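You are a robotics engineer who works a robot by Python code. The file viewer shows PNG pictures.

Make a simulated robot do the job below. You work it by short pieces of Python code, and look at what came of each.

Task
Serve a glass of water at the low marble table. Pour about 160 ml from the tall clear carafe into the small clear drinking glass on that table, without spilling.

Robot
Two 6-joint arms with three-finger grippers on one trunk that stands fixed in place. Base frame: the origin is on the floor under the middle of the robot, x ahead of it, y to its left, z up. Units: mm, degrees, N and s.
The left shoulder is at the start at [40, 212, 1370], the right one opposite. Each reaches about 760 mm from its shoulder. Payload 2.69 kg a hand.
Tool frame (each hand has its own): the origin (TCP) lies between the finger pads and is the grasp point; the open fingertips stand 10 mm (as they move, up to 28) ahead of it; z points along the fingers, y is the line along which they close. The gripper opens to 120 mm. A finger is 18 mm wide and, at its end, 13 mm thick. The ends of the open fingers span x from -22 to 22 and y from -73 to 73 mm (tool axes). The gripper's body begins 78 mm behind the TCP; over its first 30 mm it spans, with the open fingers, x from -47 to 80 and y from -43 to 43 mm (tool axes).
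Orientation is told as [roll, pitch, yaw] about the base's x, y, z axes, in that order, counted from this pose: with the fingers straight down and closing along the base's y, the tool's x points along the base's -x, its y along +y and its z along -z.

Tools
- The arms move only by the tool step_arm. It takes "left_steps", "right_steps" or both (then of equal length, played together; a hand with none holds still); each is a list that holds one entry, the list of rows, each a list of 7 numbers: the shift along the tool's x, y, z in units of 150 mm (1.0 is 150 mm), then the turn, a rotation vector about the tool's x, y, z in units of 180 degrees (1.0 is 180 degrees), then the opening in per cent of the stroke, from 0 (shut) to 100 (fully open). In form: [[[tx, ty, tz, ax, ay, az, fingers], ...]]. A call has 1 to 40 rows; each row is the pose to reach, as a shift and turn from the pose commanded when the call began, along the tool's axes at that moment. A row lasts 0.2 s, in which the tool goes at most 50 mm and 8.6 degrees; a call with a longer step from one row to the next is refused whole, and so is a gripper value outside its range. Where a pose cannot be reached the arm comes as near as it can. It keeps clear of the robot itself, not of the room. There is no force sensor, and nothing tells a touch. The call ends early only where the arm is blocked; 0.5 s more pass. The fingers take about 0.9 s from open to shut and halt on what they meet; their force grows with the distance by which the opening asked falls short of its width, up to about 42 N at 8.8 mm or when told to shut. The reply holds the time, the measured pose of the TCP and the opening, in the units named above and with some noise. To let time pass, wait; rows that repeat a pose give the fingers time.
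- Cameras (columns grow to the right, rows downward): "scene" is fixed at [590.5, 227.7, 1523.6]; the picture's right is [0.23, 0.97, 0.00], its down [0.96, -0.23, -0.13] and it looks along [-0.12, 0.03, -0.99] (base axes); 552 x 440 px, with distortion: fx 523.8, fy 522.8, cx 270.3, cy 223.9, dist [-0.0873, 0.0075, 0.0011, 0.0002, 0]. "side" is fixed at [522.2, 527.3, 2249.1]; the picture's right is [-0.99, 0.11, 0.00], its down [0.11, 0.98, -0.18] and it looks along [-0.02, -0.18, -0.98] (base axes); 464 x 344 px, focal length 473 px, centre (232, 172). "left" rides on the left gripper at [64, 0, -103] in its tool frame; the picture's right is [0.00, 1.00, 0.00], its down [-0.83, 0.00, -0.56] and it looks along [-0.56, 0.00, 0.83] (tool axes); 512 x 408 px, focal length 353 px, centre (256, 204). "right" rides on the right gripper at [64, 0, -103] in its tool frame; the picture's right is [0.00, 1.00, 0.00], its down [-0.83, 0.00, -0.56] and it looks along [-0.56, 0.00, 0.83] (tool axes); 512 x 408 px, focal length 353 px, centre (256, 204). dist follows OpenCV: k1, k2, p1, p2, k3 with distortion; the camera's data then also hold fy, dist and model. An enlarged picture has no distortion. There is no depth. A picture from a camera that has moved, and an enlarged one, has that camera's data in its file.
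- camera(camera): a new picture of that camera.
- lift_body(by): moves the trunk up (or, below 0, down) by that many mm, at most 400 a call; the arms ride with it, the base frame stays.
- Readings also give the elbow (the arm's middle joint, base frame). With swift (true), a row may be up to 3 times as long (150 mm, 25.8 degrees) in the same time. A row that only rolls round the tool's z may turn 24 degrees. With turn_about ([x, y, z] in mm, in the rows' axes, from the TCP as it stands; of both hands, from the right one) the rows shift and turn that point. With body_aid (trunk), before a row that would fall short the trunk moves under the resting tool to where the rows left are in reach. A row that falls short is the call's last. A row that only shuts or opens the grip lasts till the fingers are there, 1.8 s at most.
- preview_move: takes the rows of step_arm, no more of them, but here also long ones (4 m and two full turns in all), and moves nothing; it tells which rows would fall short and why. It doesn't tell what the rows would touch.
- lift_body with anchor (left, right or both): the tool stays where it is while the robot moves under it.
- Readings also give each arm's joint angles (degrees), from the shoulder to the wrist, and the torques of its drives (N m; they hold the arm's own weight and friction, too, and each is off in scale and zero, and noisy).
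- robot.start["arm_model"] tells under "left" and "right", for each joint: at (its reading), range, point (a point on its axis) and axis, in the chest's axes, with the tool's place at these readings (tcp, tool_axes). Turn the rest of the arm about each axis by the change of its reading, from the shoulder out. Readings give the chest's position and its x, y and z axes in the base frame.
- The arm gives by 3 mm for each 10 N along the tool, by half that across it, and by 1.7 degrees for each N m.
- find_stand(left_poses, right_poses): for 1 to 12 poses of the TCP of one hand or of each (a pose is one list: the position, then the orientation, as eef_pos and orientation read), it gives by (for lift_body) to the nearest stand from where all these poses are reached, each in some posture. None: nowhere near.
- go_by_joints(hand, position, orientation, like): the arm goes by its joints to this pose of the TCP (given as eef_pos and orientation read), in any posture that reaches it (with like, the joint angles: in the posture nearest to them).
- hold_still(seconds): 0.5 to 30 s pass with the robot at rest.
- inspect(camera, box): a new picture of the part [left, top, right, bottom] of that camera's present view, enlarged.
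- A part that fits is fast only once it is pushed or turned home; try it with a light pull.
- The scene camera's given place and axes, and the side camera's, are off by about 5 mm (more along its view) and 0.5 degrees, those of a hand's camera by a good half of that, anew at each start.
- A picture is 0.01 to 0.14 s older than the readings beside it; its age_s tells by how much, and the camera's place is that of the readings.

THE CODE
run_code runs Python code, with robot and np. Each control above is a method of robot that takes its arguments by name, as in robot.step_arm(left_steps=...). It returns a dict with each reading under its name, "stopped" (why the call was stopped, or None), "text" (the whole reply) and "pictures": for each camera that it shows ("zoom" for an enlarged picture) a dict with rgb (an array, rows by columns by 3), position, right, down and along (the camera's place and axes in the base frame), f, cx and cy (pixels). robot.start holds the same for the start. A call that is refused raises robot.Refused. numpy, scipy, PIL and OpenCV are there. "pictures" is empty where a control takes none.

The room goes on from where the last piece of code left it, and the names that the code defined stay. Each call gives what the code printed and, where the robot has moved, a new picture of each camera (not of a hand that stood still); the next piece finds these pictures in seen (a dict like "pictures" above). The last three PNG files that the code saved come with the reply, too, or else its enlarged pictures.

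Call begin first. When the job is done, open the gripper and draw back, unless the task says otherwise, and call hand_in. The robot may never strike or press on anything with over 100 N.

Request:
begin()

```text
The code runs in /workdir/runs/start0.
time_s: 0.0
left_eef_pos: [259.3, 330.4, 782.1]
left_orientation: [0.0, 0.0, 0.0]
left_finger_gap: 120.2
left_joint angles: [-6.5, 19.1, 0.0, 80.4, 19.7, -74.4, -3.2]
left_joint torques: [4.2, 4.62, 0.08, 4.71, -0.08, -0.05, 0.02]
left_elbow: [36.7, 307.7, 1091.5]
right_eef_pos: [491.6, -8.6, 954.6]
right_orientation: [0.0, 0.1, -0.1]
right_finger_gap: 120.0
right_joint angles: [65.4, -22.5, 0.0, 2.3, -9.7, -69.8, 24.0]
right_joint torques: [15.32, -2.99, 1.08, 3.35, 0.1, 0.08, 0.1]
right_elbow: [298.8, -101.8, 1280.9]
trunk travel left (down, up): [-497.0, 0.0]
chest position: [0.3, 0.9, 1370.1]
chest axes: [[1.0, 0.0, -0.0002], [0.0, 1.0, -0.0002], [0.0002, 0.0002, 1.0]]
at 0 s; pictures: scene, right, left, side
```

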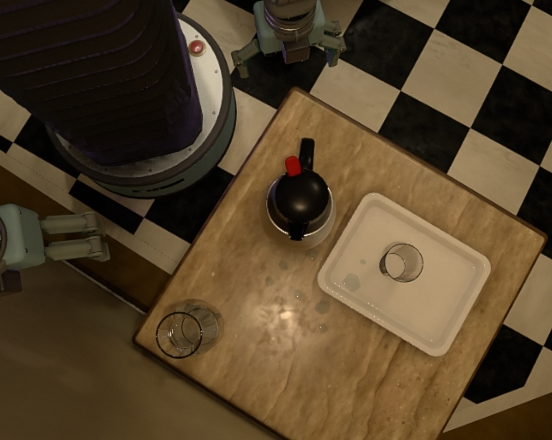

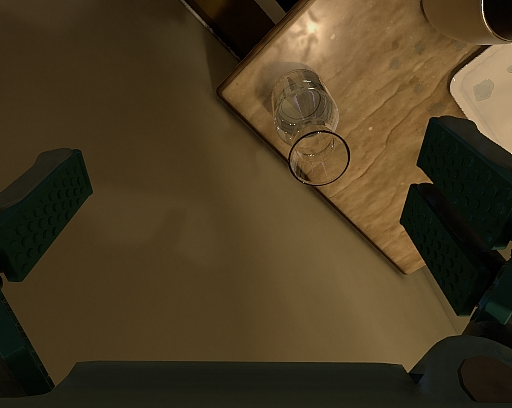

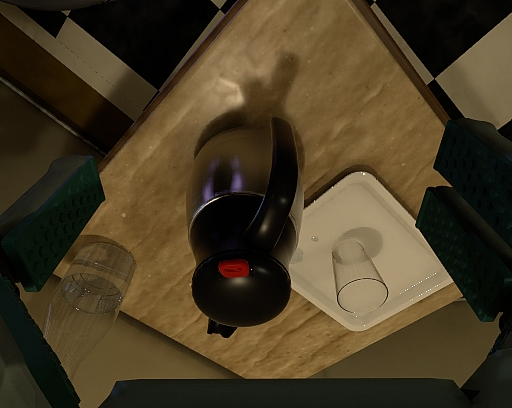

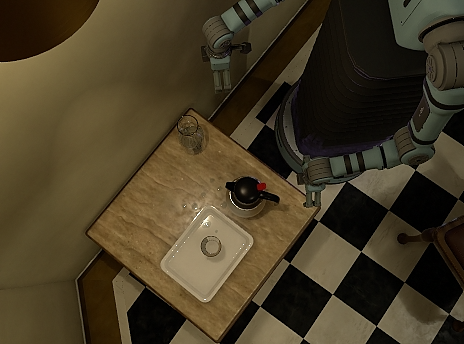

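```python
import json
from PIL import Image
s=robot.start
for k,v in s.items():
    if k not in('pictures','text'): print(k, v)
for k,p in s['pictures'].items():
    print(k,{a:(b if a!='rgb' else b.shape) for a,b in p.items()})
r1=robot.inspect(camera='scene',box=[130,270,250,380])
r2=robot.inspect(camera='scene',box=[345,215,455,305])
r3=robot.inspect(camera='right',box=[250,50,380,200])
for i,r in enumerate([r1,r2,r3]):
    p=r['pictures']['zoom']; print({a:(b if a!='rgb' else b.shape) for a,b in p.items()})
```

```text
stopped None
time_s 0.0
left_eef_pos [259.3, 330.4, 782.1]
left_orientation [0.0, 0.0, 0.0]
left_finger_gap 120.2
left_joint angles [-6.5, 19.1, 0.0, 80.4, 19.7, -74.4, -3.2]
left_joint torques [4.2, 4.62, 0.08, 4.71, -0.08, -0.05, 0.02]
left_elbow [36.7, 307.7, 1091.5]
right_eef_pos [491.6, -8.6, 954.6]
right_orientation [0.0, 0.1, -0.1]
right_finger_gap 120.0
right_joint angles [65.4, -22.5, 0.0, 2.3, -9.7, -69.8, 24.0]
right_joint torques [15.32, -2.99, 1.08, 3.35, 0.1, 0.08, 0.1]
right_elbow [298.8, -101.8, 1280.9]
trunk travel left (down, up) [-497.0, 0.0]
chest position [0.3, 0.9, 1370.1]
chest axes [[1.0, 0.0, -0.0002], [0.0, 1.0, -0.0002], [0.0002, 0.0002, 1.0]]
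arm_model {'left': {'at': [-6.48, 19.05, 0.0, 80.37, 19.68, -74.43, -3.25], 'range': [[-66.0, 170.0], [-23.0, 147.0], [0.0, 0.0], [2.0, 144.0], [-164.0, 164.0], [-115.0, 115.0], [-172.0, 172.0]], 'point': [[39.8, 147.1, 0.1], [39.8, 211.8, 0.1], [30.4, 240.5, -82.4], [36.1, 307.6, -278.3], [102.1, 320.7, -323.9], [258.3, 329.5, -367.5], [258.3, 329.6, -422.5]], 'axis': [[0.0, -1.0, -0.0002], [0.9936, 0.0, -0.1127], [0.0, 0.0, 0.0], [-0.0368, -0.9451, -0.3246], [-0.9618, -0.0547, 0.2682], [0.0567, -0.9984, -0.0002], [-0.0003, -0.0002, 1.0]], 'slides': [False, False, False, False, False, False, False], 'tcp': [258.4, 329.6, -587.9], 'tool_axes': [[-1.0, 0.0, -0.0003], [0.0, 1.0, 0.0002], [0.0003, 0.0002, -1.0]]}, 'right': {'at': [65.43, -22.45, 0.0, 2.29, -9.75, -69.8, 24.02], 'range': [[-66.0, 170.0], [-23.0, 147.0], [0.0, 0.0], [2.0, 144.0], [-164.0, 164.0], [-115.0, 115.0], [-172.0, 172.0]], 'point': [[39.8, -147.6, 0.1], [39.8, -212.3, 0.1], [113.7, -178.7, -33.7], [297.7, -100.3, -87.3], [352.6, -70.7, -139.5], [491.7, -8.7, -195.9], [491.6, -8.8, -250.9]], 'axis': [[0.0, -1.0, -0.0002], [-0.4156, 0.0002, -0.9095], [0.0, 0.0, 0.0], [0.3474, -0.9242, -0.1589], [0.8565, 0.3817, -0.3474], [0.407, -0.9134, -0.0001], [-0.0022, -0.0008, -1.0]], 'slides': [False, False, False, False, False, False, False], 'tcp': [491.2, -8.9, -416.3], 'tool_axes': [[-1.0, 0.0, 0.0022], [0.0, 1.0, -0.0008], [-0.0022, -0.0008, -1.0]]}}
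scene {'position': array([ 590.5,  227.7, 1523.6]), 'right': array([0.2316, 0.9728, 0.    ]), 'down': array([ 0.9648, -0.2297, -0.1282]), 'along': array([-0.1247,  0.0297, -0.9917]), 'f': 523.8, 'cx': 270.3, 'cy': 223.9, 'fy': 522.8, 'dist': array([-0.0873,  0.0075,  0.0011,  0.0002,  0.    ]), 'model': 'radial', 'age_s': 0.066, 'rgb': (440, 552, 3)}
right {'position': array([ 428. ,   -8.6, 1058.1]), 'right': array([-0.0042,  1.    , -0.002 ]), 'down': array([0.8329, 0.0045, 0.5534]), 'along': array([ 5.534e-01,  6.000e-04, -8.329e-01]), 'f': 352.7, 'cx': 256.0, 'cy': 204.0, 'age_s': 0.031, 'rgb': (408, 512, 3)}
left {'position': array([192.7, 328.2, 886.3]), 'right': array([ 4.2e-03,  1.0e+00, -1.0e-04]), 'down': array([ 0.8302, -0.0034,  0.5575]), 'along': array([ 0.5575, -0.0024, -0.8302]), 'f': 352.7, 'cx': 256.0, 'cy': 204.0, 'age_s': 0.025, 'rgb': (408, 512, 3)}
side {'position': array([ 522.2,  527.3, 2249.1]), 'right': array([-0.9934,  0.1148,  0.    ]), 'down': array([ 0.113 ,  0.9776, -0.1777]), 'along': array([-0.0204, -0.1765, -0.9841]), 'f': 472.6, 'cx': 232.0, 'cy': 172.0, 'age_s': 0.038, 'rgb': (344, 464, 3)}
{'position': array([ 590.5,  227.7, 1523.6]), 'right': array([0.2316, 0.9728, 0.    ]), 'down': array([ 0.9648, -0.2297, -0.1282]), 'along': array([-0.1247,  0.0297, -0.9917]), 'f': 2066.5, 'cx': 596.6, 'cy': -182.3, 'age_s': 0.066, 'rgb': (443, 552, 3)}
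{'position': array([ 590.5,  227.7, 1523.6]), 'right': array([0.2316, 0.9728, 0.    ]), 'down': array([ 0.9648, -0.2297, -0.1282]), 'along': array([-0.1247,  0.0297, -0.9917]), 'f': 2540.2, 'cx': -359.1, 'cy': 44.2, 'age_s': 0.066, 'rgb': (443, 552, 3)}
{'position': array([ 428. ,   -8.6, 1058.1]), 'right': array([-0.0042,  1.    , -0.002 ]), 'down': array([0.8329, 0.0045, 0.5534]), 'along': array([ 5.534e-01,  6.000e-04, -8.329e-01]), 'f': 959.3, 'cx': 95.5, 'cy': 418.9, 'age_s': 0.031, 'rgb': (408, 512, 3)}
at 0 s; pictures: 002_zoom.png, 003_zoom.png, 004_zoom.png
```

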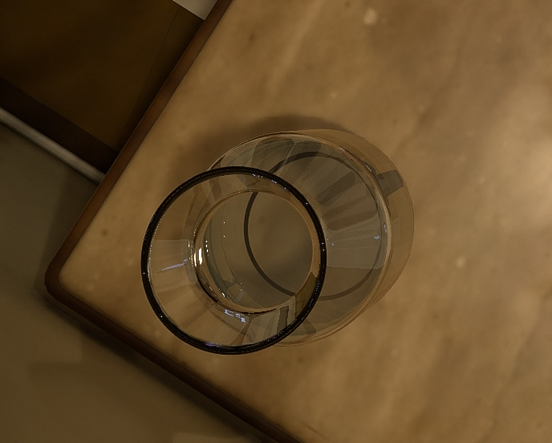

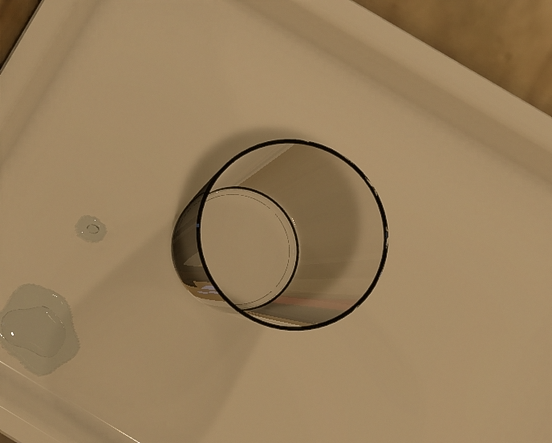

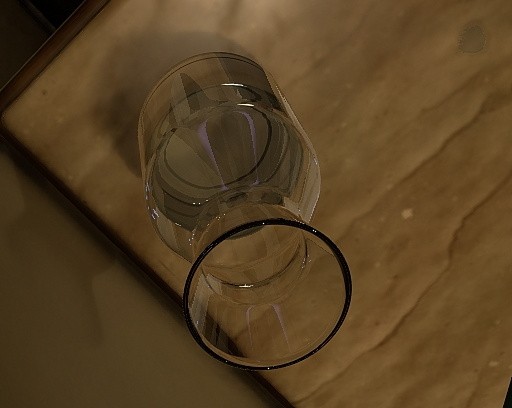

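```python
import cv2
Z={}
def zoom(cam,box,name,gain=1.0):
    r=robot.inspect(camera=cam,box=box); p=r['pictures']['zoom']; Z[name]=p; return p
def save(p,fn,scale=2,gamma=0.7,grid=0):
    a=p['rgb'] if isinstance(p,dict) else p
    a=(255*(a/255.)**gamma).astype(np.uint8)
    a=cv2.resize(a,None,fx=scale,fy=scale,interpolation=cv2.INTER_CUBIC)
    Image.fromarray(a).save(fn)
Z['sc_car']=r1['pictures']['zoom'];Z['sc_gl']=r2['pictures']['zoom'];Z['r_car']=r3['pictures']['zoom']
save(zoom('left',[20,215,170,400],'l_car'),'a.png')
save(zoom('left',[310,220,410,330],'l_gl'),'b.png')
save(zoom('side',[155,100,235,165],'sd_car'),'c.png')
zoom('side',[172,215,252,275],'sd_gl')
for k,p in Z.items(): print(k,p['f'],p['cx'],p['cy'],p['rgb'].shape)
```

```text
sc_car 2066.5 596.6 -182.3 (443, 552, 3)
sc_gl 2540.2 -359.1 44.2 (443, 552, 3)
r_car 959.3 95.5 418.9 (408, 512, 3)
l_car 777.8 564.6 -24.3 (408, 512, 3)
l_gl 1308.1 -129.7 -59.3 (408, 512, 3)
sd_car 2501.0 427.8 381.0 (344, 464, 3)
sd_gl 2709.4 346.7 -246.5 (344, 464, 3)
at 0 s; pictures: a.png, b.png, c.png
```

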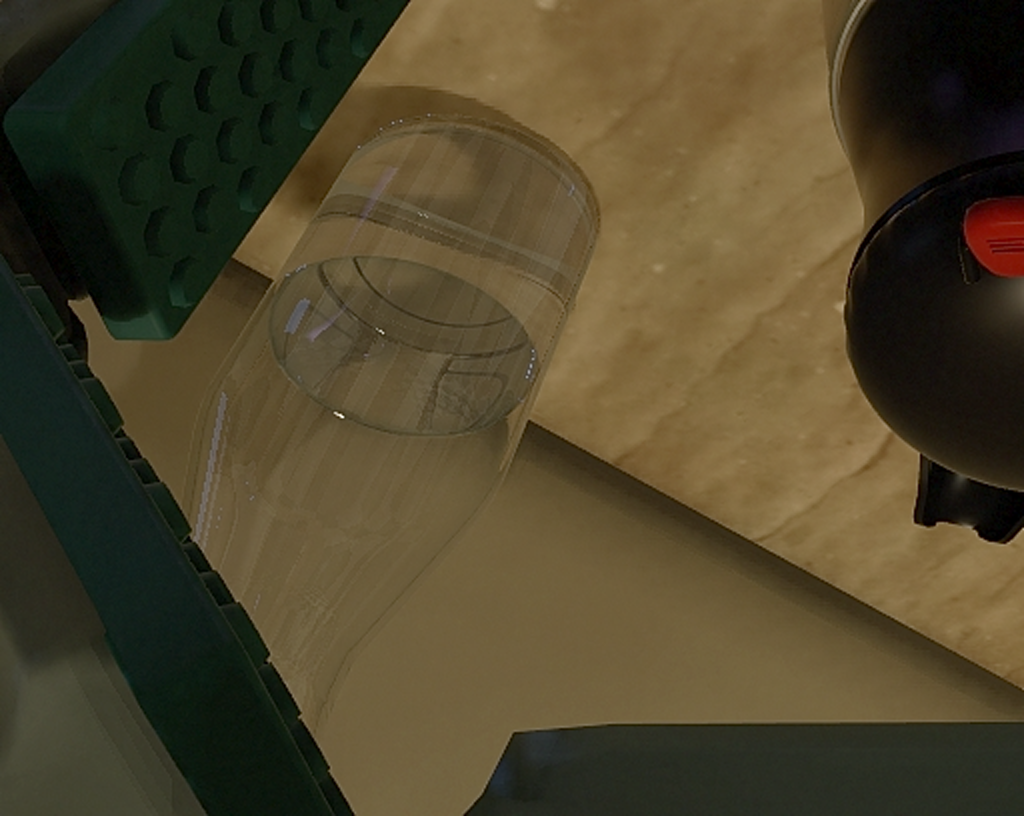

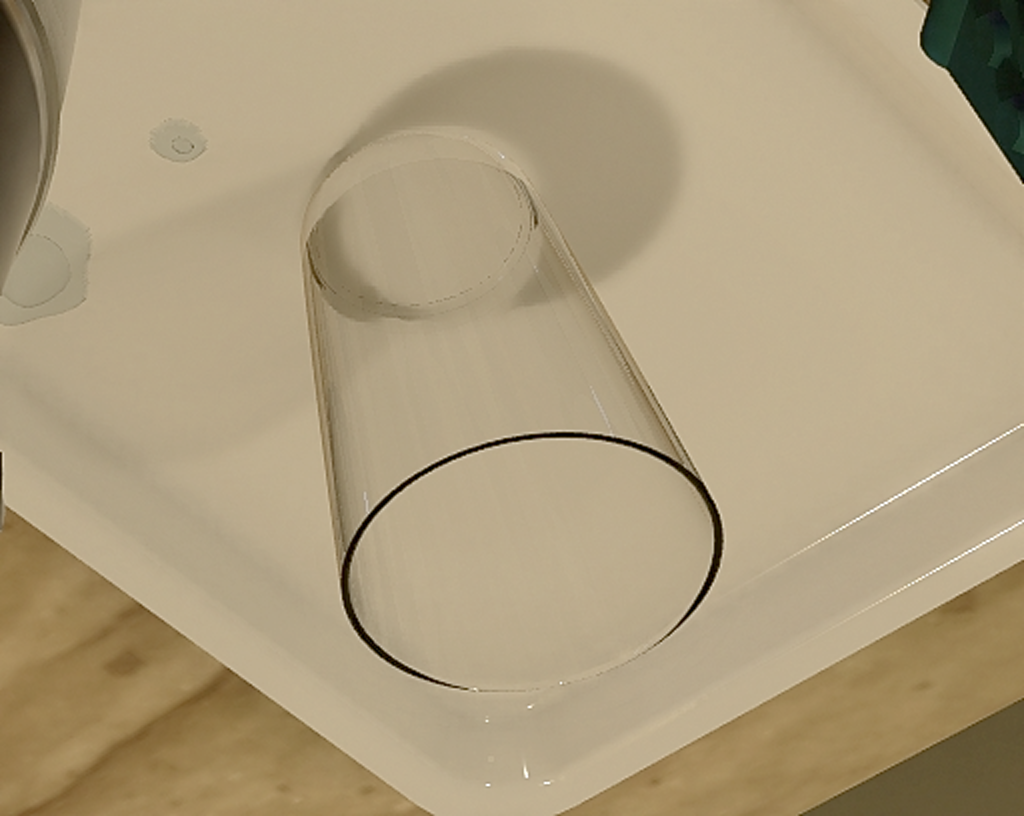

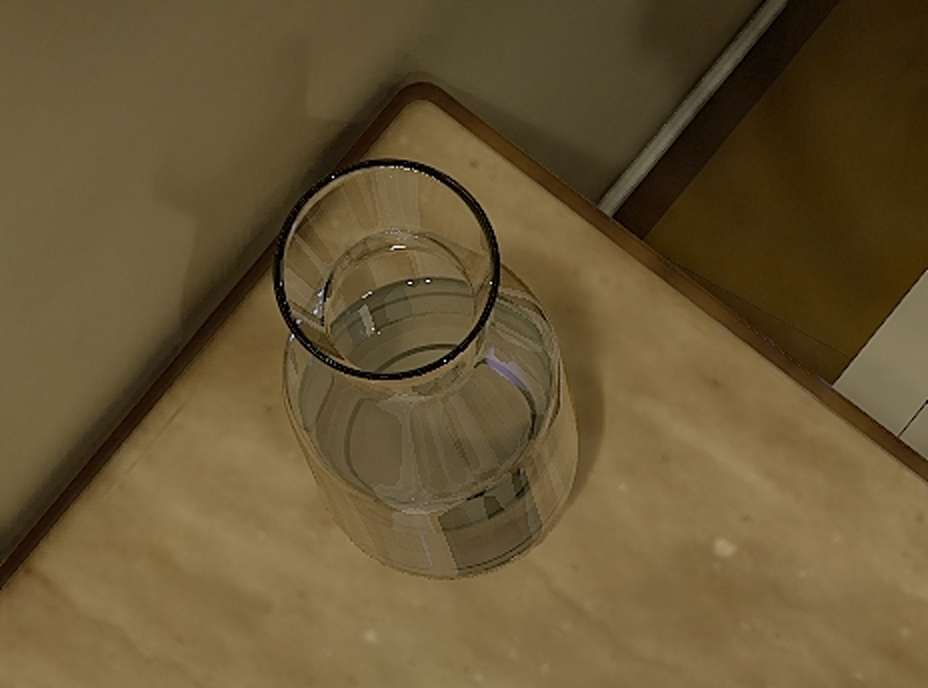

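```python
from scipy.optimize import least_squares
from scipy.spatial.transform import Rotation as Rot
np.set_printoptions(precision=1,suppress=True,linewidth=160)
def ray(p,u,v):
    x=(u-p['cx'])/p['f']; y=(v-p['cy'])/p.get('fy',p['f'])
    if 'dist' in p:
        K=np.array([[p['f'],0,p['cx']],[0,p['fy'],p['cy']],[0,0,1]])
        x,y=cv2.undistortPoints(np.array([[[u,v]]],float),K,np.array(p['dist'],float))[0,0]
    d=np.array(p['along'])+x*np.array(p['right'])+y*np.array(p['down'])
    return np.array(p['position'],float),d/np.linalg.norm(d)
def proj(p,X):
    X=np.atleast_2d(X)-np.array(p['position'])
    z=X@np.array(p['along']);x=X@np.array(p['right'])/z;y=X@np.array(p['down'])/z
    if 'dist' in p:
        k1,k2,p1,p2,k3=p['dist'];r2=x*x+y*y;g=1+k1*r2+k2*r2*r2
        x,y=x*g+2*p1*x*y+p2*(r2+2*x*x),y*g+p1*(r2+2*y*y)+2*p2*x*y
    return np.c_[p['cx']+p['f']*x,p['cy']+p.get('fy',p['f'])*y]
def tri(obs):
    A=np.zeros((3,3));b=np.zeros(3);R=[]
    for p,u,v in obs:
        o,d=ray(p,u,v);M=np.eye(3)-np.outer(d,d);A+=M;b+=M@o;R.append((o,M))
    X=np.linalg.solve(A,b)
    return X,[round(float(np.linalg.norm(M@(X-o))),1) for o,M in R]
def onz(p,u,v,z):
    o,d=ray(p,u,v);return o+d*(z-o[2])/d[2]
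P0=s['pictures']
print('car rim',tri([(Z['sc_car'],234,260),(Z['r_car'],267.5,294),(Z['sd_car'],387/2,269/2)]))
print('gl rim',tri([(Z['sc_gl'],292.5,234),(Z['l_gl'],532/2,562/2)]))
print('gl base',tri([(Z['sc_gl'],236,248),(Z['l_gl'],421/2,232/2)]))
print('table corner near carafe',tri([(Z['sc_car'],46,283),(P0['right'],217,92),(Z['sd_car'],424/2,82/2)]))
print('table corner',tri([(P0['scene'],295,87),(P0['side'],320,208)]))
print('table corner',tri([(P0['scene'],548,237),(P0['side'],220,342)]))
print('table corner far',tri([(P0['right'],405,274),(P0['side'],86,234)]))
print('red',tri([(P0['scene'],293,165),(P0['side'],261,186),(P0['left'],234,268)]))
print('spout',tri([(P0['scene'],297,239),(P0['side'],227,185),(P0['left'],221,335)]))
print('drop',tri([(Z['sc_gl'],92,229),(Z['l_gl'],182/2,145/2)]))
print('white spot',tri([(Z['sc_car'],371,16),(Z['r_car'],407,214),(Z['sd_car'],724/2,547/2),(Z['l_car'],546/2,2/2)]))
save(P0['scene'],'a.png');save(P0['side'],'b.png');save(P0['right'],'c.png')
```

```text
car rim (array([622.6,  66.8, 667.5]), [2.7, 3.5, 3.4])
gl rim (array([597.5, 486.3, 528.5]), [1.8, 1.8])
gl base (array([598.4, 486.5, 429. ]), [2.5, 2.5])
table corner near carafe (array([620.3, -84.3, 397.1]), [4.5, 3.6, 4.6])
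table corner (array([165.2, 382.1, 424.6]), [3.6, 3.6])
table corner (array([609.2, 823.4, 450.1]), [9.0, 9.0])
table corner far (array([1073.9,  373.8,  405.5]), [0.4, 0.4])
red (array([397.2, 308.7, 677.5]), [3.7, 4.6, 1.5])
spout (array([513.7, 288.5, 655.9]), [3.7, 4.8, 1.7])
drop (array([575.9, 429.4, 424.5]), [2.2, 2.2])
white spot (array([540.5, 141.7, 524.3]), [14.0, 92.6, 17.7, 71.5])
at 0 s; pictures: a.png, b.png, c.png
```

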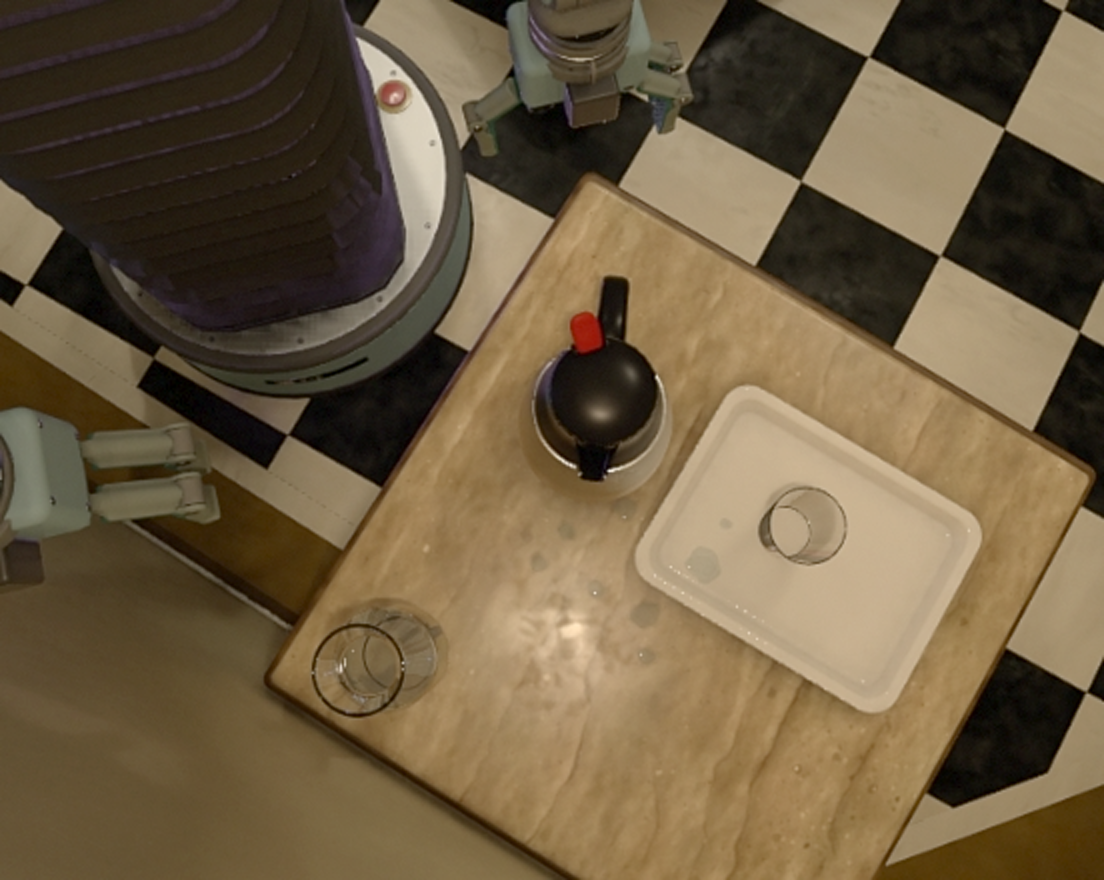

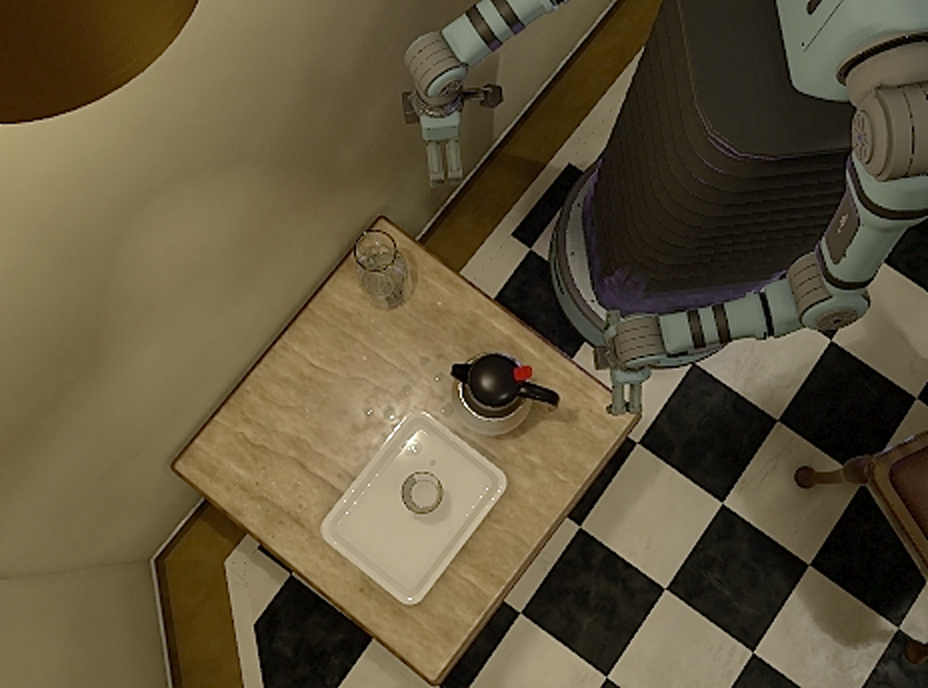

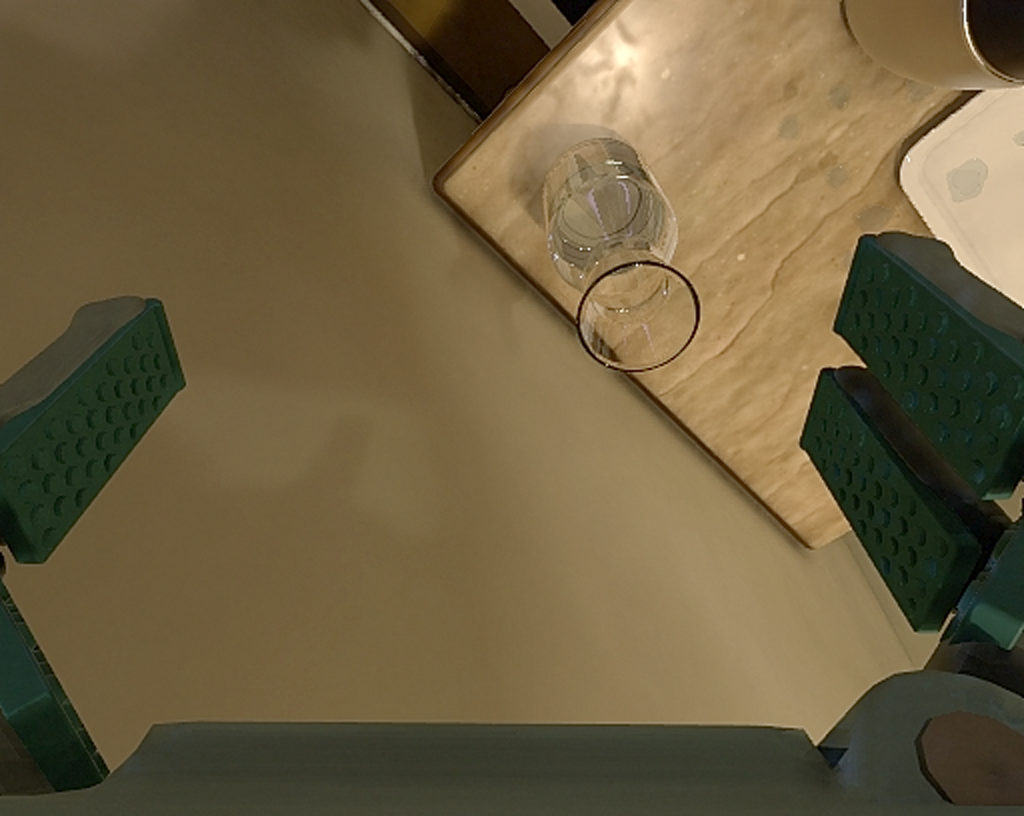

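```python
AM=s['arm_model']
R0=np.array([[-1,0,0],[0,1,0],[0,0,-1.]])
def rpy2R(o): return Rot.from_euler('xyz',o,degrees=True).as_matrix()@R0
def R2rpy(R): return Rot.from_matrix(R@R0.T).as_euler('xyz',degrees=True)
def rodr(a,th):
    a=np.asarray(a,float);n=np.linalg.norm(a)
    if n<1e-9: return np.eye(3)
    a=a/n;K=np.array([[0,-a[2],a[1]],[a[2],0,-a[0]],[-a[1],a[0],0]])
    return np.eye(3)+np.sin(th)*K+(1-np.cos(th))*K@K
def fk(h,q,cz=1370.,full=False):
    m=AM[h];R=np.eye(3);t=np.array([0.3,0.9,cz]);pts=[];axs=[]
    for i in range(7):
        p=np.array(m['point'][i]);a=np.array(m['axis'][i])
        pts.append(R@p+t);axs.append(R@a)
        Ri=rodr(a,np.radians(q[i]-m['at'][i]))
        t=t+R@(p-Ri@p);R=R@Ri
    P=R@np.array(m['tcp'])+t;RR=R@np.array(m['tool_axes']).T
    return (P,RR,np.array(pts),np.array(axs)) if full else (P,RR)
IDX=[0,1,3,4,5,6]
def ik(h,P,R,cz,q0,iters=60):
    q=np.array(q0,float);rg=np.array(AM[h]['range'])
    for it in range(iters):
        p,r,pts,axs=fk(h,q,cz,True)
        e=np.r_[P-p,200*Rot.from_matrix(R@r.T).as_rotvec()]
        if np.linalg.norm(e)<0.2:break
        J=np.array([np.r_[np.cross(axs[i],p-pts[i]),200*axs[i]] for i in IDX]).T
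        dq=np.linalg.solve(J.T@J+60*np.eye(6),J.T@e)
        mx=np.abs(dq).max()
        if mx>0.4:dq*=0.4/mx
        q[IDX]+=np.degrees(dq);q=np.clip(q,rg[:,0],rg[:,1])
    return q,np.linalg.norm(e)
def toolR(yaw,pitch,roll=0):
    # fingers point along yaw, pitched down by pitch; roll 0: camera below
    return rodr([0,0,1],np.radians(yaw))@rodr([0,1,0],np.radians(-(90-pitch)))@R0@rodr([0,0,1],np.radians(roll))
for h in('left','right'):
    P,R,pts,axs=fk(h,AM[h]['at'],full=True);print(P,pts)
    print(np.linalg.norm(pts[3]-pts[1]),np.linalg.norm(pts[5]-pts[3]),np.linalg.norm(P-pts[5]))
    print([ (e,round(np.linalg.norm(fk(h,[0,0,0,e,0,0,0],full=True)[2][5]-pts[1]),1)) for e in (2,10,20,30,45,60,90,144)])
CAR=np.array([622.6,66.8]);GL=np.array([597.5,486.3])
for h in('left','right'):
  for yaw in (-30,-20,-10,0,15,30,45):
    out=[]
    for pitch in(0,10,20,30):
      for z in (480,510):
        q,e=ik(h,np.r_[CAR,z],toolR(yaw,pitch),873,[30,0,0,40,0,0,0])
        out.append((pitch,z,round(e),int(q[3])))
    print(h,yaw,out)
# sizes
for nm,p,pts,z in [('car rim',Z['sc_car'],[(141,260),(327,260),(234,166),(234,354)],667),('gl rim',Z['sc_gl'],[(195,234),(389,234),(292,139),(292,330)],528)]:
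    X=[onz(p,u,v,z) for u,v in pts];print(nm,np.linalg.norm(X[0]-X[1]),np.linalg.norm(X[2]-X[3]))
print('wall base',onz(P0['side'],420/2,243/2,100),onz(P0['side'],615/2,0,100),onz(P0['scene'],290/2,627/2,100),onz(P0['scene'],130/2,522/2,100))
print(tri([(Z['sc_car'],103,176),(Z['sd_car'],604/2,207/2)]))
```

```text
[258.7 330.5 782.1] [[  40.1  148.  1370.1]
 [  40.1  212.7 1370.1]
 [  30.7  241.4 1287.6]
 [  36.4  308.5 1091.7]
 [ 102.4  321.6 1046.1]
 [ 258.6  330.4 1002.5]
 [ 258.6  330.5  947.5]]
294.44505429706226 240.43520956798324 220.40004537204612
[(2, np.float64(532.9)), (10, np.float64(534.8)), (20, np.float64(533.6)), (30, np.float64(528.4)), (45, np.float64(513.1)), (60, np.float64(489.2)), (90, np.float64(417.1)), (144, np.float64(223.2))]
[491.5  -8.  953.7] [[  40.1 -146.7 1370.1]
 [  40.1 -211.4 1370.1]
 [ 114.  -177.8 1336.3]
 [ 298.   -99.4 1282.7]
 [ 352.9  -69.8 1230.5]
 [ 492.    -7.8 1174.1]
 [ 491.9   -7.9 1119.1]]
294.44043540247657 240.45897779039157 220.4006578937548
[(2, np.float64(532.9)), (10, np.float64(534.8)), (20, np.float64(533.6)), (30, np.float64(528.4)), (45, np.float64(513.1)), (60, np.float64(489.2)), (90, np.float64(417.1)), (144, np.float64(223.2))]
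left -30 [(0, 480, 26, 31), (0, 510, 0, 12), (10, 480, 0, 24), (10, 510, 0, 45), (20, 480, 0, 43), (20, 510, 0, 55), (30, 480, 0, 49), (30, 510, 0, 59)]
left -20 [(0, 480, 17, 24), (0, 510, 0, 31), (10, 480, 0, 35), (10, 510, 0, 51), (20, 480, 0, 49), (20, 510, 0, 60), (30, 480, 0, 54), (30, 510, 0, 63)]
left -10 [(0, 480, 15, 24), (0, 510, 0, 32), (10, 480, 0, 36), (10, 510, 0, 51), (20, 480, 0, 49), (20, 510, 0, 60), (30, 480, 0, 54), (30, 510, 0, 63)]
left 0 [(0, 480, 21, 24), (0, 510, 0, 21), (10, 480, 0, 27), (10, 510, 0, 47), (20, 480, 0, 45), (20, 510, 0, 56), (30, 480, 0, 51), (30, 510, 0, 60)]
left 15 [(0, 480, 42, 30), (0, 510, 25, 24), (10, 480, 20, 29), (10, 510, 0, 18), (20, 480, 1, 12), (20, 510, 11, 40), (30, 480, 0, 33), (30, 510, 15, 47)]
left 30 [(0, 480, 65, 33), (0, 510, 72, 25), (10, 480, 72, 2), (10, 510, 65, 8), (20, 480, 59, 2), (20, 510, 53, 31), (30, 480, 42, 24), (30, 510, 45, 25)]
left 45 [(0, 480, 162, 2), (0, 510, 116, 33), (10, 480, 146, 2), (10, 510, 118, 10), (20, 480, 128, 2), (20, 510, 124, 2), (30, 480, 103, 24), (30, 510, 100, 24)]
right -30 [(0, 480, 224, 30), (0, 510, 231, 24), (10, 480, 235, 24), (10, 510, 238, 5), (20, 480, 238, 2), (20, 510, 209, 33), (30, 480, 224, 24), (30, 510, 227, 24)]
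right -20 [(0, 480, 178, 27), (0, 510, 179, 24), (10, 480, 180, 24), (10, 510, 187, 5), (20, 480, 177, 29), (20, 510, 181, 31), (30, 480, 184, 5), (30, 510, 184, 24)]
right -10 [(0, 480, 133, 24), (0, 510, 135, 3), (10, 480, 128, 24), (10, 510, 136, 8), (20, 480, 125, 31), (20, 510, 139, 29), (30, 480, 137, 4), (30, 510, 149, 6)]
right 0 [(0, 480, 89, 24), (0, 510, 90, 2), (10, 480, 84, 8), (10, 510, 90, 4), (20, 480, 80, 28), (20, 510, 96, 23), (30, 480, 90, 2), (30, 510, 107, 11)]
right 15 [(0, 480, 56, 24), (0, 510, 32, 33), (10, 480, 30, 24), (10, 510, 17, 24), (20, 480, 23, 12), (20, 510, 37, 30), (30, 480, 29, 12), (30, 510, 52, 36)]
right 30 [(0, 480, 62, 24), (0, 510, 40, 2), (10, 480, 44, 2), (10, 510, 3, 12), (20, 480, 7, 12), (20, 510, 0, 34), (30, 480, 1, 12), (30, 510, 0, 38)]
right 45 [(0, 480, 75, 29), (0, 510, 51, 24), (10, 480, 53, 26), (10, 510, 26, 27), (20, 480, 28, 3), (20, 510, 3, 12), (30, 480, 29, 19), (30, 510, 0, 20)]
car rim 75.65148520204949 75.04884793737389
gl rim 75.93796328882729 74.7049238636468
wall base [ 552.9 -110.2  100. ] [   7.4 -674.   100. ] [ 570.8 -115.5  100. ] [ 380.7 -303.6  100. ]
(array([ 566.3, -111.9,  117.6]), [7.3, 7.3])
at 0 s; pictures: none, as the robot has not moved
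```

```python
import time
from scipy.spatial.transform import Slerp
TZ=420.
KET=np.array([462.,297.])
print('kettle', tri([(P0['scene'],301,197),(P0['side'],246,189),(P0['left'],241,291)]), 'handle end',tri([(P0['scene'],307,140),(P0['side'],278,199)]), onz(P0['left'],283,120,480),onz(P0['left'],283,120,520))
def body_pts(h,q,cz):
    P,R,pts,axs=fk(h,q,cz,True)
    L=[]
    for a,b,r in[(pts[1],pts[3],60),(pts[3],pts[4],55),(pts[4],pts[5],50),(pts[5],P-R[:,2]*110,50)]:
        for t in np.linspace(0,1,5):L.append(np.r_[a+(b-a)*t,r])
    for x,y,z,r in[(0,70,0,20),(0,-70,0,20),(0,70,-45,25),(0,-70,-45,25),(70,25,-105,22),(70,-25,-105,22),(-30,28,-95,20),(-30,-28,-95,20),(30,28,-95,20),(30,-28,-95,20)]:
        L.append(np.r_[P+R@np.array([x,y,z]),r])
    return np.array(L)
def d_cyl(X,c,r,z1):
    dr=np.linalg.norm(X[:,:2]-c,axis=1)-r;dz=X[:,2]-z1
    return np.where((dr>0)&(dz>0),np.hypot(dr,dz),np.maximum(dr,dz))-X[:,3]
def clear(X,car=True):
    u=(X[:,0]+X[:,1])/2**.5;v=(X[:,0]-X[:,1])/2**.5
    du=np.maximum(380-u,u-1030);dv=np.maximum(-160-v,v-500);dz=X[:,2]-TZ
    dt=np.linalg.norm(np.maximum(np.c_[du,dv,dz],0),axis=1)-X[:,3]
    o={'wall':(495-v-X[:,3]).min(),'table':dt.min(),'kettle':min(d_cyl(X,KET,85,690).min(),d_cyl(X,np.array([365,322]),40,660).min()),'glass':d_cyl(X,GL,39,532).min()}
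    if car:o['car']=min(d_cyl(X,CAR,52,580).min(),d_cyl(X,CAR,40,672).min())
    return {k:int(v) for k,v in o.items()}
def allik(h,P,R,cz,n=14,seed=0):
    rs=np.random.RandomState(seed);rg=np.array(AM[h]['range']);out=[]
    for i in range(n):
        q0=rs.uniform(rg[:,0],rg[:,1]);q0[0]=rs.uniform(-20,90);q0[1]=rs.uniform(-10,60);q0[3]=rs.uniform(40,110)
        q,e=ik(h,P,R,cz,q0)
        if e<1 and not any(np.abs(q-x).max()<5 for x in out):out.append(q)
    return out
for roll in(0,180):
  for yaw,pitch in((-5,12),(-12,12),(-5,18)):
    for q in allik('left',np.r_[CAR,505],toolR(yaw,pitch,roll),873):
        print('grasp',roll,yaw,pitch,q,clear(body_pts('left',q,873),False))
# pour poses
for roll in(0,180):
  for yaw in(25,35,45):
    for tilt in(0,45,70,90):
        ax=np.array([np.cos(np.radians(yaw)),np.sin(np.radians(yaw)),0]);d=np.array([ax[1],-ax[0],0])
        T=rodr(ax,np.radians(tilt));lip=np.r_[GL,550 if tilt>60 else 680]-d*10
        P=lip-T@(d*38+np.array([0,0,165]));R=T@toolR(yaw,12,roll)
        print('pour',roll,yaw,tilt,P,[(q.astype(int).tolist(),clear(body_pts('left',q,873),False)['kettle']) for q in allik('left',P,R,873,8)])
```

```text
kettle (array([448.3, 311. , 655.7]), [3.6, 5.5, 2.3]) handle end (array([344.5, 350.6, 628.2]), [3.2, 3.2]) [344.6 359.8 480. ] [329.7 356.7 520. ]
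grasp 0 -5 12 [ 25.3 -15.8   0.   50.6  67.7   5.1 -81.2] {'wall': 37, 'table': 16, 'kettle': 80, 'glass': 282}
grasp 0 -5 12 [  25.3  -15.8    0.    50.4 -114.7   -5.2  101.2] {'wall': 36, 'table': 16, 'kettle': 80, 'glass': 282}
grasp 0 -12 12 [ 25.1 -12.7   0.   52.4  75.   -4.1 -87.5] {'wall': 43, 'table': 16, 'kettle': 57, 'glass': 277}
grasp 0 -12 12 [  25.   -12.7    0.    52.6 -108.     4.1   95.4] {'wall': 43, 'table': 16, 'kettle': 57, 'glass': 277}
grasp 0 -5 18 [  25.1  -16.5    0.    56.3  144.5   11.3 -158.6] {'wall': 37, 'table': 28, 'kettle': 80, 'glass': 282}
grasp 0 -5 18 [ 25.1 -16.5   0.   56.3 -35.5 -11.4  21.4] {'wall': 37, 'table': 28, 'kettle': 80, 'glass': 282}
grasp 180 -5 12 [  25.3  -15.9    0.    50.7 -112.2   -5.2  -81.3] {'wall': 37, 'table': 55, 'kettle': 80, 'glass': 282}
grasp 180 -5 12 [ 25.3 -15.8   0.   50.7  68.    5.1  98.5] {'wall': 37, 'table': 55, 'kettle': 80, 'glass': 282}
grasp 180 -12 12 [  25.   -12.7    0.    52.6 -108.3    4.1  -84.3] {'wall': 43, 'table': 55, 'kettle': 57, 'glass': 277}
grasp 180 -12 12 [ 25.  -12.7   0.   52.6  71.4  -4.1  96. ] {'wall': 43, 'table': 55, 'kettle': 57, 'glass': 277}
grasp 180 -5 18 [  25.1  -16.5    0.    56.3  -35.3  -11.4 -158.8] {'wall': 37, 'table': 65, 'kettle': 80, 'glass': 282}
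grasp 180 -5 18 [ 25.1 -16.5   0.   56.3 144.5  11.3  21.4] {'wall': 37, 'table': 65, 'kettle': 80, 'glass': 282}
pour 0 25 0 [577.2 529.8 515. ] [([25, 27, 0, 43, 72, 5, -45], 14), ([25, 27, 0, 43, -107, -6, 134], 14)]
pour 0 25 45 [532.6 625.5 590.2] [([18, 40, 0, 56, 136, 12, -142], 86), ([18, 40, 0, 56, -42, -12, 37], 86)]
pour 0 25 70 [522.3 647.7 529.3] []
pour 0 25 90 [523.5 644.9 588. ] [([22, 38, 0, 43, 68, 17, -121], 86), ([23, 38, 0, 43, -111, -17, 58], 86)]
pour 0 35 0 [570.  525.6 515. ] [([24, 23, 0, 48, 109, 18, -83], -20), ([24, 23, 0, 48, -70, -18, 96], -20)]
pour 0 35 45 [509.4 612.1 590.2] [([14, 37, 0, 68, -41, -31, 35], 50), ([14, 37, 0, 68, 138, 31, -144], 50)]
pour 0 35 70 [495.4 632.1 529.3] [([20, 32, 0, 41, 86, 26, -119], 56), ([20, 32, 0, 41, -93, -26, 60], 56)]
pour 0 35 90 [497.1 629.7 588. ] [([15, 35, 0, 59, 107, 30, -160], 55), ([15, 35, 0, 59, -72, -30, 19], 55)]
pour 0 45 0 [563.6 520.2 515. ] [([27, 19, 0, 47, 109, 31, -85], -52), ([27, 19, 0, 47, -70, -31, 94], -52)]
pour 0 45 45 [488.9 594.9 590.2] [([13, 33, 0, 75, -45, -46, 34], 7), ([13, 33, 0, 75, 134, 46, -145], 7)]
pour 0 45 70 [471.6 612.2 529.3] [([16, 28, 0, 53, 105, 40, -140], 18), ([16, 28, 0, 53, -74, -40, 39], 18)]
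pour 0 45 90 [473.8 610.  588. ] [([13, 31, 0, 67, 114, 45, -171], 13), ([13, 31, 0, 67, -65, -45, 8], 13)]
pour 180 25 0 [577.2 529.8 515. ] [([25, 27, 0, 43, -107, -5, -45], 14)]
pour 180 25 45 [532.6 625.5 590.2] [([18, 40, 0, 56, -42, -12, -142], 86)]
pour 180 25 70 [522.3 647.7 529.3] []
pour 180 25 90 [523.5 644.9 588. ] [([22, 38, 0, 43, 68, 17, 58], 86), ([23, 38, 0, 43, -111, -17, -121], 86)]
pour 180 35 0 [570.  525.6 515. ] [([24, 23, 0, 48, -70, -18, -83], -20)]
pour 180 35 45 [509.4 612.1 590.2] [([14, 37, 0, 68, -41, -31, -144], 50)]
pour 180 35 70 [495.4 632.1 529.3] [([20, 32, 0, 41, -93, -26, -119], 56), ([20, 32, 0, 41, 86, 26, 60], 56)]
pour 180 35 90 [497.1 629.7 588. ] [([15, 35, 0, 59, 107, 30, 19], 55), ([15, 35, 0, 59, -72, -30, -160], 55)]
pour 180 45 0 [563.6 520.2 515. ] [([27, 19, 0, 47, -70, -31, -85], -52)]
pour 180 45 45 [488.9 594.9 590.2] [([13, 33, 0, 75, -45, -46, -145], 7)]
pour 180 45 70 [471.6 612.2 529.3] [([16, 28, 0, 53, 105, 40, 39], 18), ([16, 28, 0, 53, -74, -40, -140], 18)]
pour 180 45 90 [473.8 610.  588. ] [([13, 31, 0, 67, 114, 45, 8], 13), ([13, 31, 0, 67, -65, -45, -171], 13)]
at 0 s; pictures: none, as the robot has not moved
```

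```python
KET=np.array([450.,309.])
def clear(X,car=True):
    u=(X[:,0]+X[:,1])/2**.5;v=(X[:,0]-X[:,1])/2**.5
    du=np.maximum(380-u,u-1030);dv=np.maximum(-160-v,v-500);dz=X[:,2]-TZ
    dt=np.linalg.norm(np.maximum(np.c_[du,dv,dz],0),axis=1)-X[:,3]
    k=[d_cyl(X,KET,85,610).min(),d_cyl(X,KET,62,695).min(),d_cyl(X,np.array([370,340]),22,655).min(),d_cyl(X,np.array([345,350]),22,640).min(),d_cyl(X,np.array([505,290]),20,665).min()]
    o={'wall':(495-v-X[:,3]).min(),'table':dt.min(),'kettle':min(k),'glass':d_cyl(X,GL,39,532).min()}
    if car:o['car']=min(d_cyl(X,CAR,52,580).min(),d_cyl(X,CAR,40,672).min())
    return {k:int(v) for k,v in o.items()}
def minclear(L):
    return {k:min(d[k] for d in L) for k in L[0]}
def jpath(h,qa,qb,cz,car=True):
    return minclear([clear(body_pts(h,np.array(qa)*(1-t)+np.array(qb)*t,cz),car) for t in np.linspace(0,1,21)])
PLv=np.array([420,520,530.]);RLv=toolR(0,0,180)
for q in allik('left',PLv,RLv,873): print('L',q,clear(body_pts('left',q,873)),jpath('left',AM['left']['at'],q,1370))
PRp=np.array([440,-40,720.])
for roll in(180,90,-90,0):
  RRp=toolR(40,15,roll);print(roll,RRp[:,0])
  for q in allik('right',PRp,RRp,873): print('R',roll,q,clear(body_pts('right',q,873)),jpath('right',AM['right']['at'],q,1370),fk('right',q,873,True)[2][3])
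for roll in(90,-90):
  for q in allik('right',np.array([580,175,600.]),toolR(45,10,roll),873): print('Robs',roll,q,clear(body_pts('right',q,873),False))
```

```text
L [ -11.2   45.1    0.    61.    13.    37.7 -145.8] {'wall': 496, 'table': 60, 'kettle': 39, 'glass': 122, 'car': 361} {'wall': 471, 'table': 331, 'kettle': 110, 'glass': 328, 'car': 368}
180 [0.2 0.2 1. ]
R 180 [  10.6  -14.     0.   135.5 -149.3   84.3  -29.7] {'wall': 64, 'table': 293, 'kettle': 219, 'glass': 491, 'car': 158} {'wall': -107, 'table': 513, 'kettle': 300, 'glass': 560, 'car': 270} [ 119.7 -140.4  598.7]
R 180 [ 10.6 -14.1   0.  135.5  30.6 -84.3 150.2] {'wall': 64, 'table': 293, 'kettle': 219, 'glass': 491, 'car': 158} {'wall': 26, 'table': 513, 'kettle': 300, 'glass': 556, 'car': 276} [ 119.6 -140.1  598.7]
90 [-0.6  0.8 -0. ]
R 90 [  10.6  -14.     0.   135.5 -149.3   84.3 -119.7] {'wall': 113, 'table': 239, 'kettle': 259, 'glass': 519, 'car': 169} {'wall': -96, 'table': 513, 'kettle': 300, 'glass': 560, 'car': 270} [ 119.8 -140.4  598.7]
R 90 [ 10.6 -14.    0.  135.5  30.7 -84.3  60.3] {'wall': 113, 'table': 239, 'kettle': 259, 'glass': 519, 'car': 169} {'wall': 54, 'table': 513, 'kettle': 300, 'glass': 556, 'car': 276} [ 119.7 -140.3  598.7]
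-90 [ 0.6 -0.8 -0. ]
R -90 [  10.6  -14.     0.   135.5 -149.3   84.3   60.3] {'wall': 72, 'table': 239, 'kettle': 259, 'glass': 519, 'car': 169} {'wall': -112, 'table': 513, 'kettle': 300, 'glass': 560, 'car': 271} [ 119.8 -140.3  598.7]
R -90 [  10.6  -14.     0.   135.5   30.6  -84.3 -119.8] {'wall': 72, 'table': 239, 'kettle': 259, 'glass': 519, 'car': 169} {'wall': 17, 'table': 513, 'kettle': 300, 'glass': 557, 'car': 276} [ 119.7 -140.2  598.7]
0 [-0.2 -0.2 -1. ]
R 0 [ 10.6 -14.    0.  135.5  30.7 -84.3 -29.7] {'wall': 64, 'table': 293, 'kettle': 219, 'glass': 491, 'car': 157} {'wall': 23, 'table': 513, 'kettle': 300, 'glass': 556, 'car': 276} [ 119.9 -140.2  598.7]
R 0 [  10.6  -14.     0.   135.5 -149.3   84.3  150.3] {'wall': 64, 'table': 293, 'kettle': 219, 'glass': 491, 'car': 158} {'wall': -107, 'table': 513, 'kettle': 300, 'glass': 560, 'car': 272} [ 119.9 -140.4  598.7]
at 0 s; pictures: none, as the robot has not moved
```

```python
CMD={'left':(np.array([259.3,330.4,782.1]),rpy2R([0,0,0])),'right':(np.array([491.6,-8.6,954.6]),rpy2R([0,0,0]))}
GRIP={'left':100,'right':100}
last=s
def show(r):
    global last
    last=r
    print('t',r['time_s'],'stopped',r['stopped'],'cz',r['chest position'][2])
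    for h in('left','right'):
        if h+'_eef_pos' in r:
            dR=np.degrees(Rot.from_matrix(rpy2R(r[h+'_orientation'])@CMD[h][1].T).as_rotvec())
            print(' ',h,r[h+'_eef_pos'],r[h+'_orientation'],'gap',r[h+'_finger_gap'],'q',r[h+'_joint angles'],'err',np.array(r[h+'_eef_pos'])-CMD[h][0],dR)
def interp(Pa,Ra,Pb,Rb,v=25,w=5,ease=True,nmin=1):
    rv=Rot.from_matrix(Rb@Ra.T).as_rotvec()
    k=1.57 if ease else 1
    n=int(max(nmin,np.ceil(k*np.linalg.norm(Pb-Pa)/v),np.ceil(k*np.degrees(np.linalg.norm(rv))/w)))
    out=[]
    for i in range(1,n+1):
        t=i/n
        if ease:t=(1-np.cos(np.pi*t))/2
        out.append((Pa+(Pb-Pa)*t,Rot.from_rotvec(rv*t).as_matrix()@Ra))
    return out
def mkrows(h,path,g=None):
    Pc,Rc=CMD[h];g=GRIP[h] if g is None else g
    return [[float(x) for x in np.r_[Rc.T@(P-Pc)/150,Rot.from_matrix(Rc.T@R).as_rotvec()/np.pi,g]] for P,R in path]
def run(h,path,g=None,quiet=False,**kw):
    global last
    if g is not None:GRIP[h]=g
    for i in range(0,len(path),40):
        seg=path[i:i+40]
        r=robot.step_arm(**{h+'_steps':[mkrows(h,seg)]},**kw)
        CMD[h]=seg[-1];last=r
        if r['stopped']:
            print('STOPPED',r['text']);break
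    if not quiet:show(r)
    return r
def check(h,path,q0=None,cz=None,car=True):
    q=np.array(last[h+'_joint angles'] if q0 is None else q0,float);cz=last['chest position'][2] if cz is None else cz
    L=[];Q=[q];E=[]
    for P,R in path:
        q,e=ik(h,P,R,cz,q);L.append(clear(body_pts(h,q,cz),car));Q.append(q);E.append(e)
    Q=np.array(Q)
    print('check n',len(path),'maxerr',round(max(E),1),'max dq',np.abs(np.diff(Q,axis=0)).max(0),'qend',q,'min|q6|',np.abs(Q[:,5]).min().round(1),minclear(L))
    return Q
def moveto(h,P,R=None,v=25,w=5,g=None,**kw):
    R=CMD[h][1] if R is None else R
    return run(h,interp(*CMD[h],np.array(P,float),R,v,w),g,**kw)
def gbj(h,P,R,like):
    r=robot.go_by_joints(hand=h,position=[float(x) for x in P],orientation=[float(x) for x in R2rpy(R)],like=[float(x) for x in like])
    CMD[h]=(np.array(P,float),R);show(r);return r
def lift(by):
    z0=last['chest position'][2]
    r=robot.lift_body(by=float(by));dz=r['chest position'][2]-z0
    for h in CMD:CMD[h]=(CMD[h][0]+[0,0,dz],CMD[h][1])
    show(r);return r
r=moveto('left',CMD['left'][0]+[0,0,70])
print(r['text']);print(r['pictures'].keys())
for PRp in ([480,0,830.],[500,10,850.],[470,0,870.]):
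  for q in allik('right',np.array(PRp),toolR(42,20,-90),873): print('R',q,clear(body_pts('right',q,873)),jpath('right',AM['right']['at'],q,1370),fk('right',q,873,True)[2][3])
for q in allik('right',np.array([585,125,620.]),toolR(45,10,-90),873): print('Robs',q,clear(body_pts('right',q,873),False))
```

```text
t 1.4 stopped None cz 1370.1
  left [257.5, 329.2, 850.6] [0.1, -0.1, 0.0] gap 120.2 q [-10.5, 24.7, 0.0, 99.8, 24.2, -88.3, 4.1] err [-1.8 -1.2 -1.5] [ 0.1 -0.1  0. ]
  right [491.8, -8.5, 954.4] [0.0, 0.2, -0.1] gap 120.0 q [65.0, -22.5, 0.0, 3.1, -9.9, -70.3, 23.9] err [ 0.2  0.1 -0.2] [ 0.   0.2 -0.1]
time_s: 1.4
left_eef_pos: [257.5, 329.2, 850.6]
left_orientation: [0.1, -0.1, 0.0]
left_finger_gap: 120.2
left_joint angles: [-10.5, 24.7, 0.0, 99.8, 24.2, -88.3, 4.1]
left_joint torques: [4.08, 5.48, -0.19, 4.76, -0.03, -0.14, -0.02]
left_elbow: [18.2, 338.6, 1103.1]
right_eef_pos: [491.8, -8.5, 954.4]
right_orientation: [0.0, 0.2, -0.1]
right_finger_gap: 120.0
right_joint angles: [65.0, -22.5, 0.0, 3.1, -9.9, -70.3, 23.9]
right_joint torques: [15.41, -2.77, 1.22, 3.64, 0.06, 0.14, 0.17]
right_elbow: [296.8, -97.5, 1277.6]
left joints allow a turn about the tool's z of: [170.0, -160.0]
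trunk travel left (down, up): [-497.0, 0.0]
chest position: [0.3, 0.8, 1370.1]
chest axes: [[1.0, 0.0, -0.0002], [0.0, 1.0, -0.0001], [0.0002, 0.0001, 1.0]]
dict_keys([])
at 1 s; pictures: scene, left, side
```

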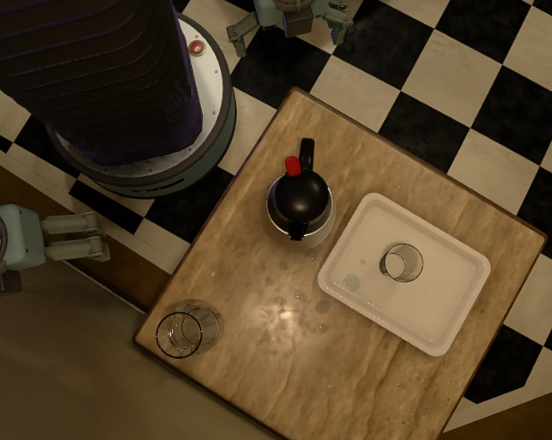

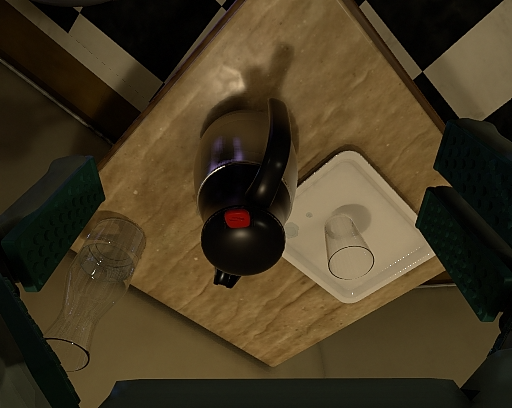

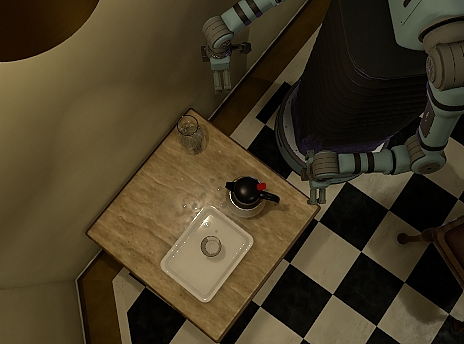

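```python
def wristpose(W,yaw,pitch,roll):
    R=toolR(yaw,pitch,roll);return np.array(W)+R[:,2]*220.4,R
for W in ([330,-135,850],[350,-120,800],[340,-125,780],[320,-140,820]):
  for yaw,pitch in((42,15),(48,10)):
    Pp,Rp=wristpose(W,yaw,pitch,-90)
    for q in allik('right',Pp,Rp,873,10):
        if q[5]<0:print('R',W,Pp,q,clear(body_pts('right',q,873)),jpath('right',AM['right']['at'],q,1370)['wall'],fk('right',q,873,True)[2][3])
for W in ([430,-30,650],[440,-40,650],[440,-50,620],[430,-40,600],[440,-35,620]):
    Pp,Rp=wristpose(W,45,10,-90)
    for q in allik('right',Pp,Rp,873,10):
        if q[5]<0:print('Robs',W,Pp,'cam',Pp+Rp@[64,0,-103],q,clear(body_pts('right',q,873),False))
```

```text
Robs [440, -50, 620] [593.5 103.5 581.7] cam [567.  -13.5 599.6] [  32.1  -20.7    0.    54.    57.5  -33.7 -168.6] {'wall': 56, 'table': 72, 'kettle': 148, 'glass': 332}
Robs [440, -35, 620] [593.5 118.5 581.7] cam [567.    1.5 599.6] [  33.3  -22.2    0.    50.7   58.3  -31.5 -170.6] {'wall': 67, 'table': 72, 'kettle': 135, 'glass': 317}
at 1 s; pictures: none, as the robot has not moved
```

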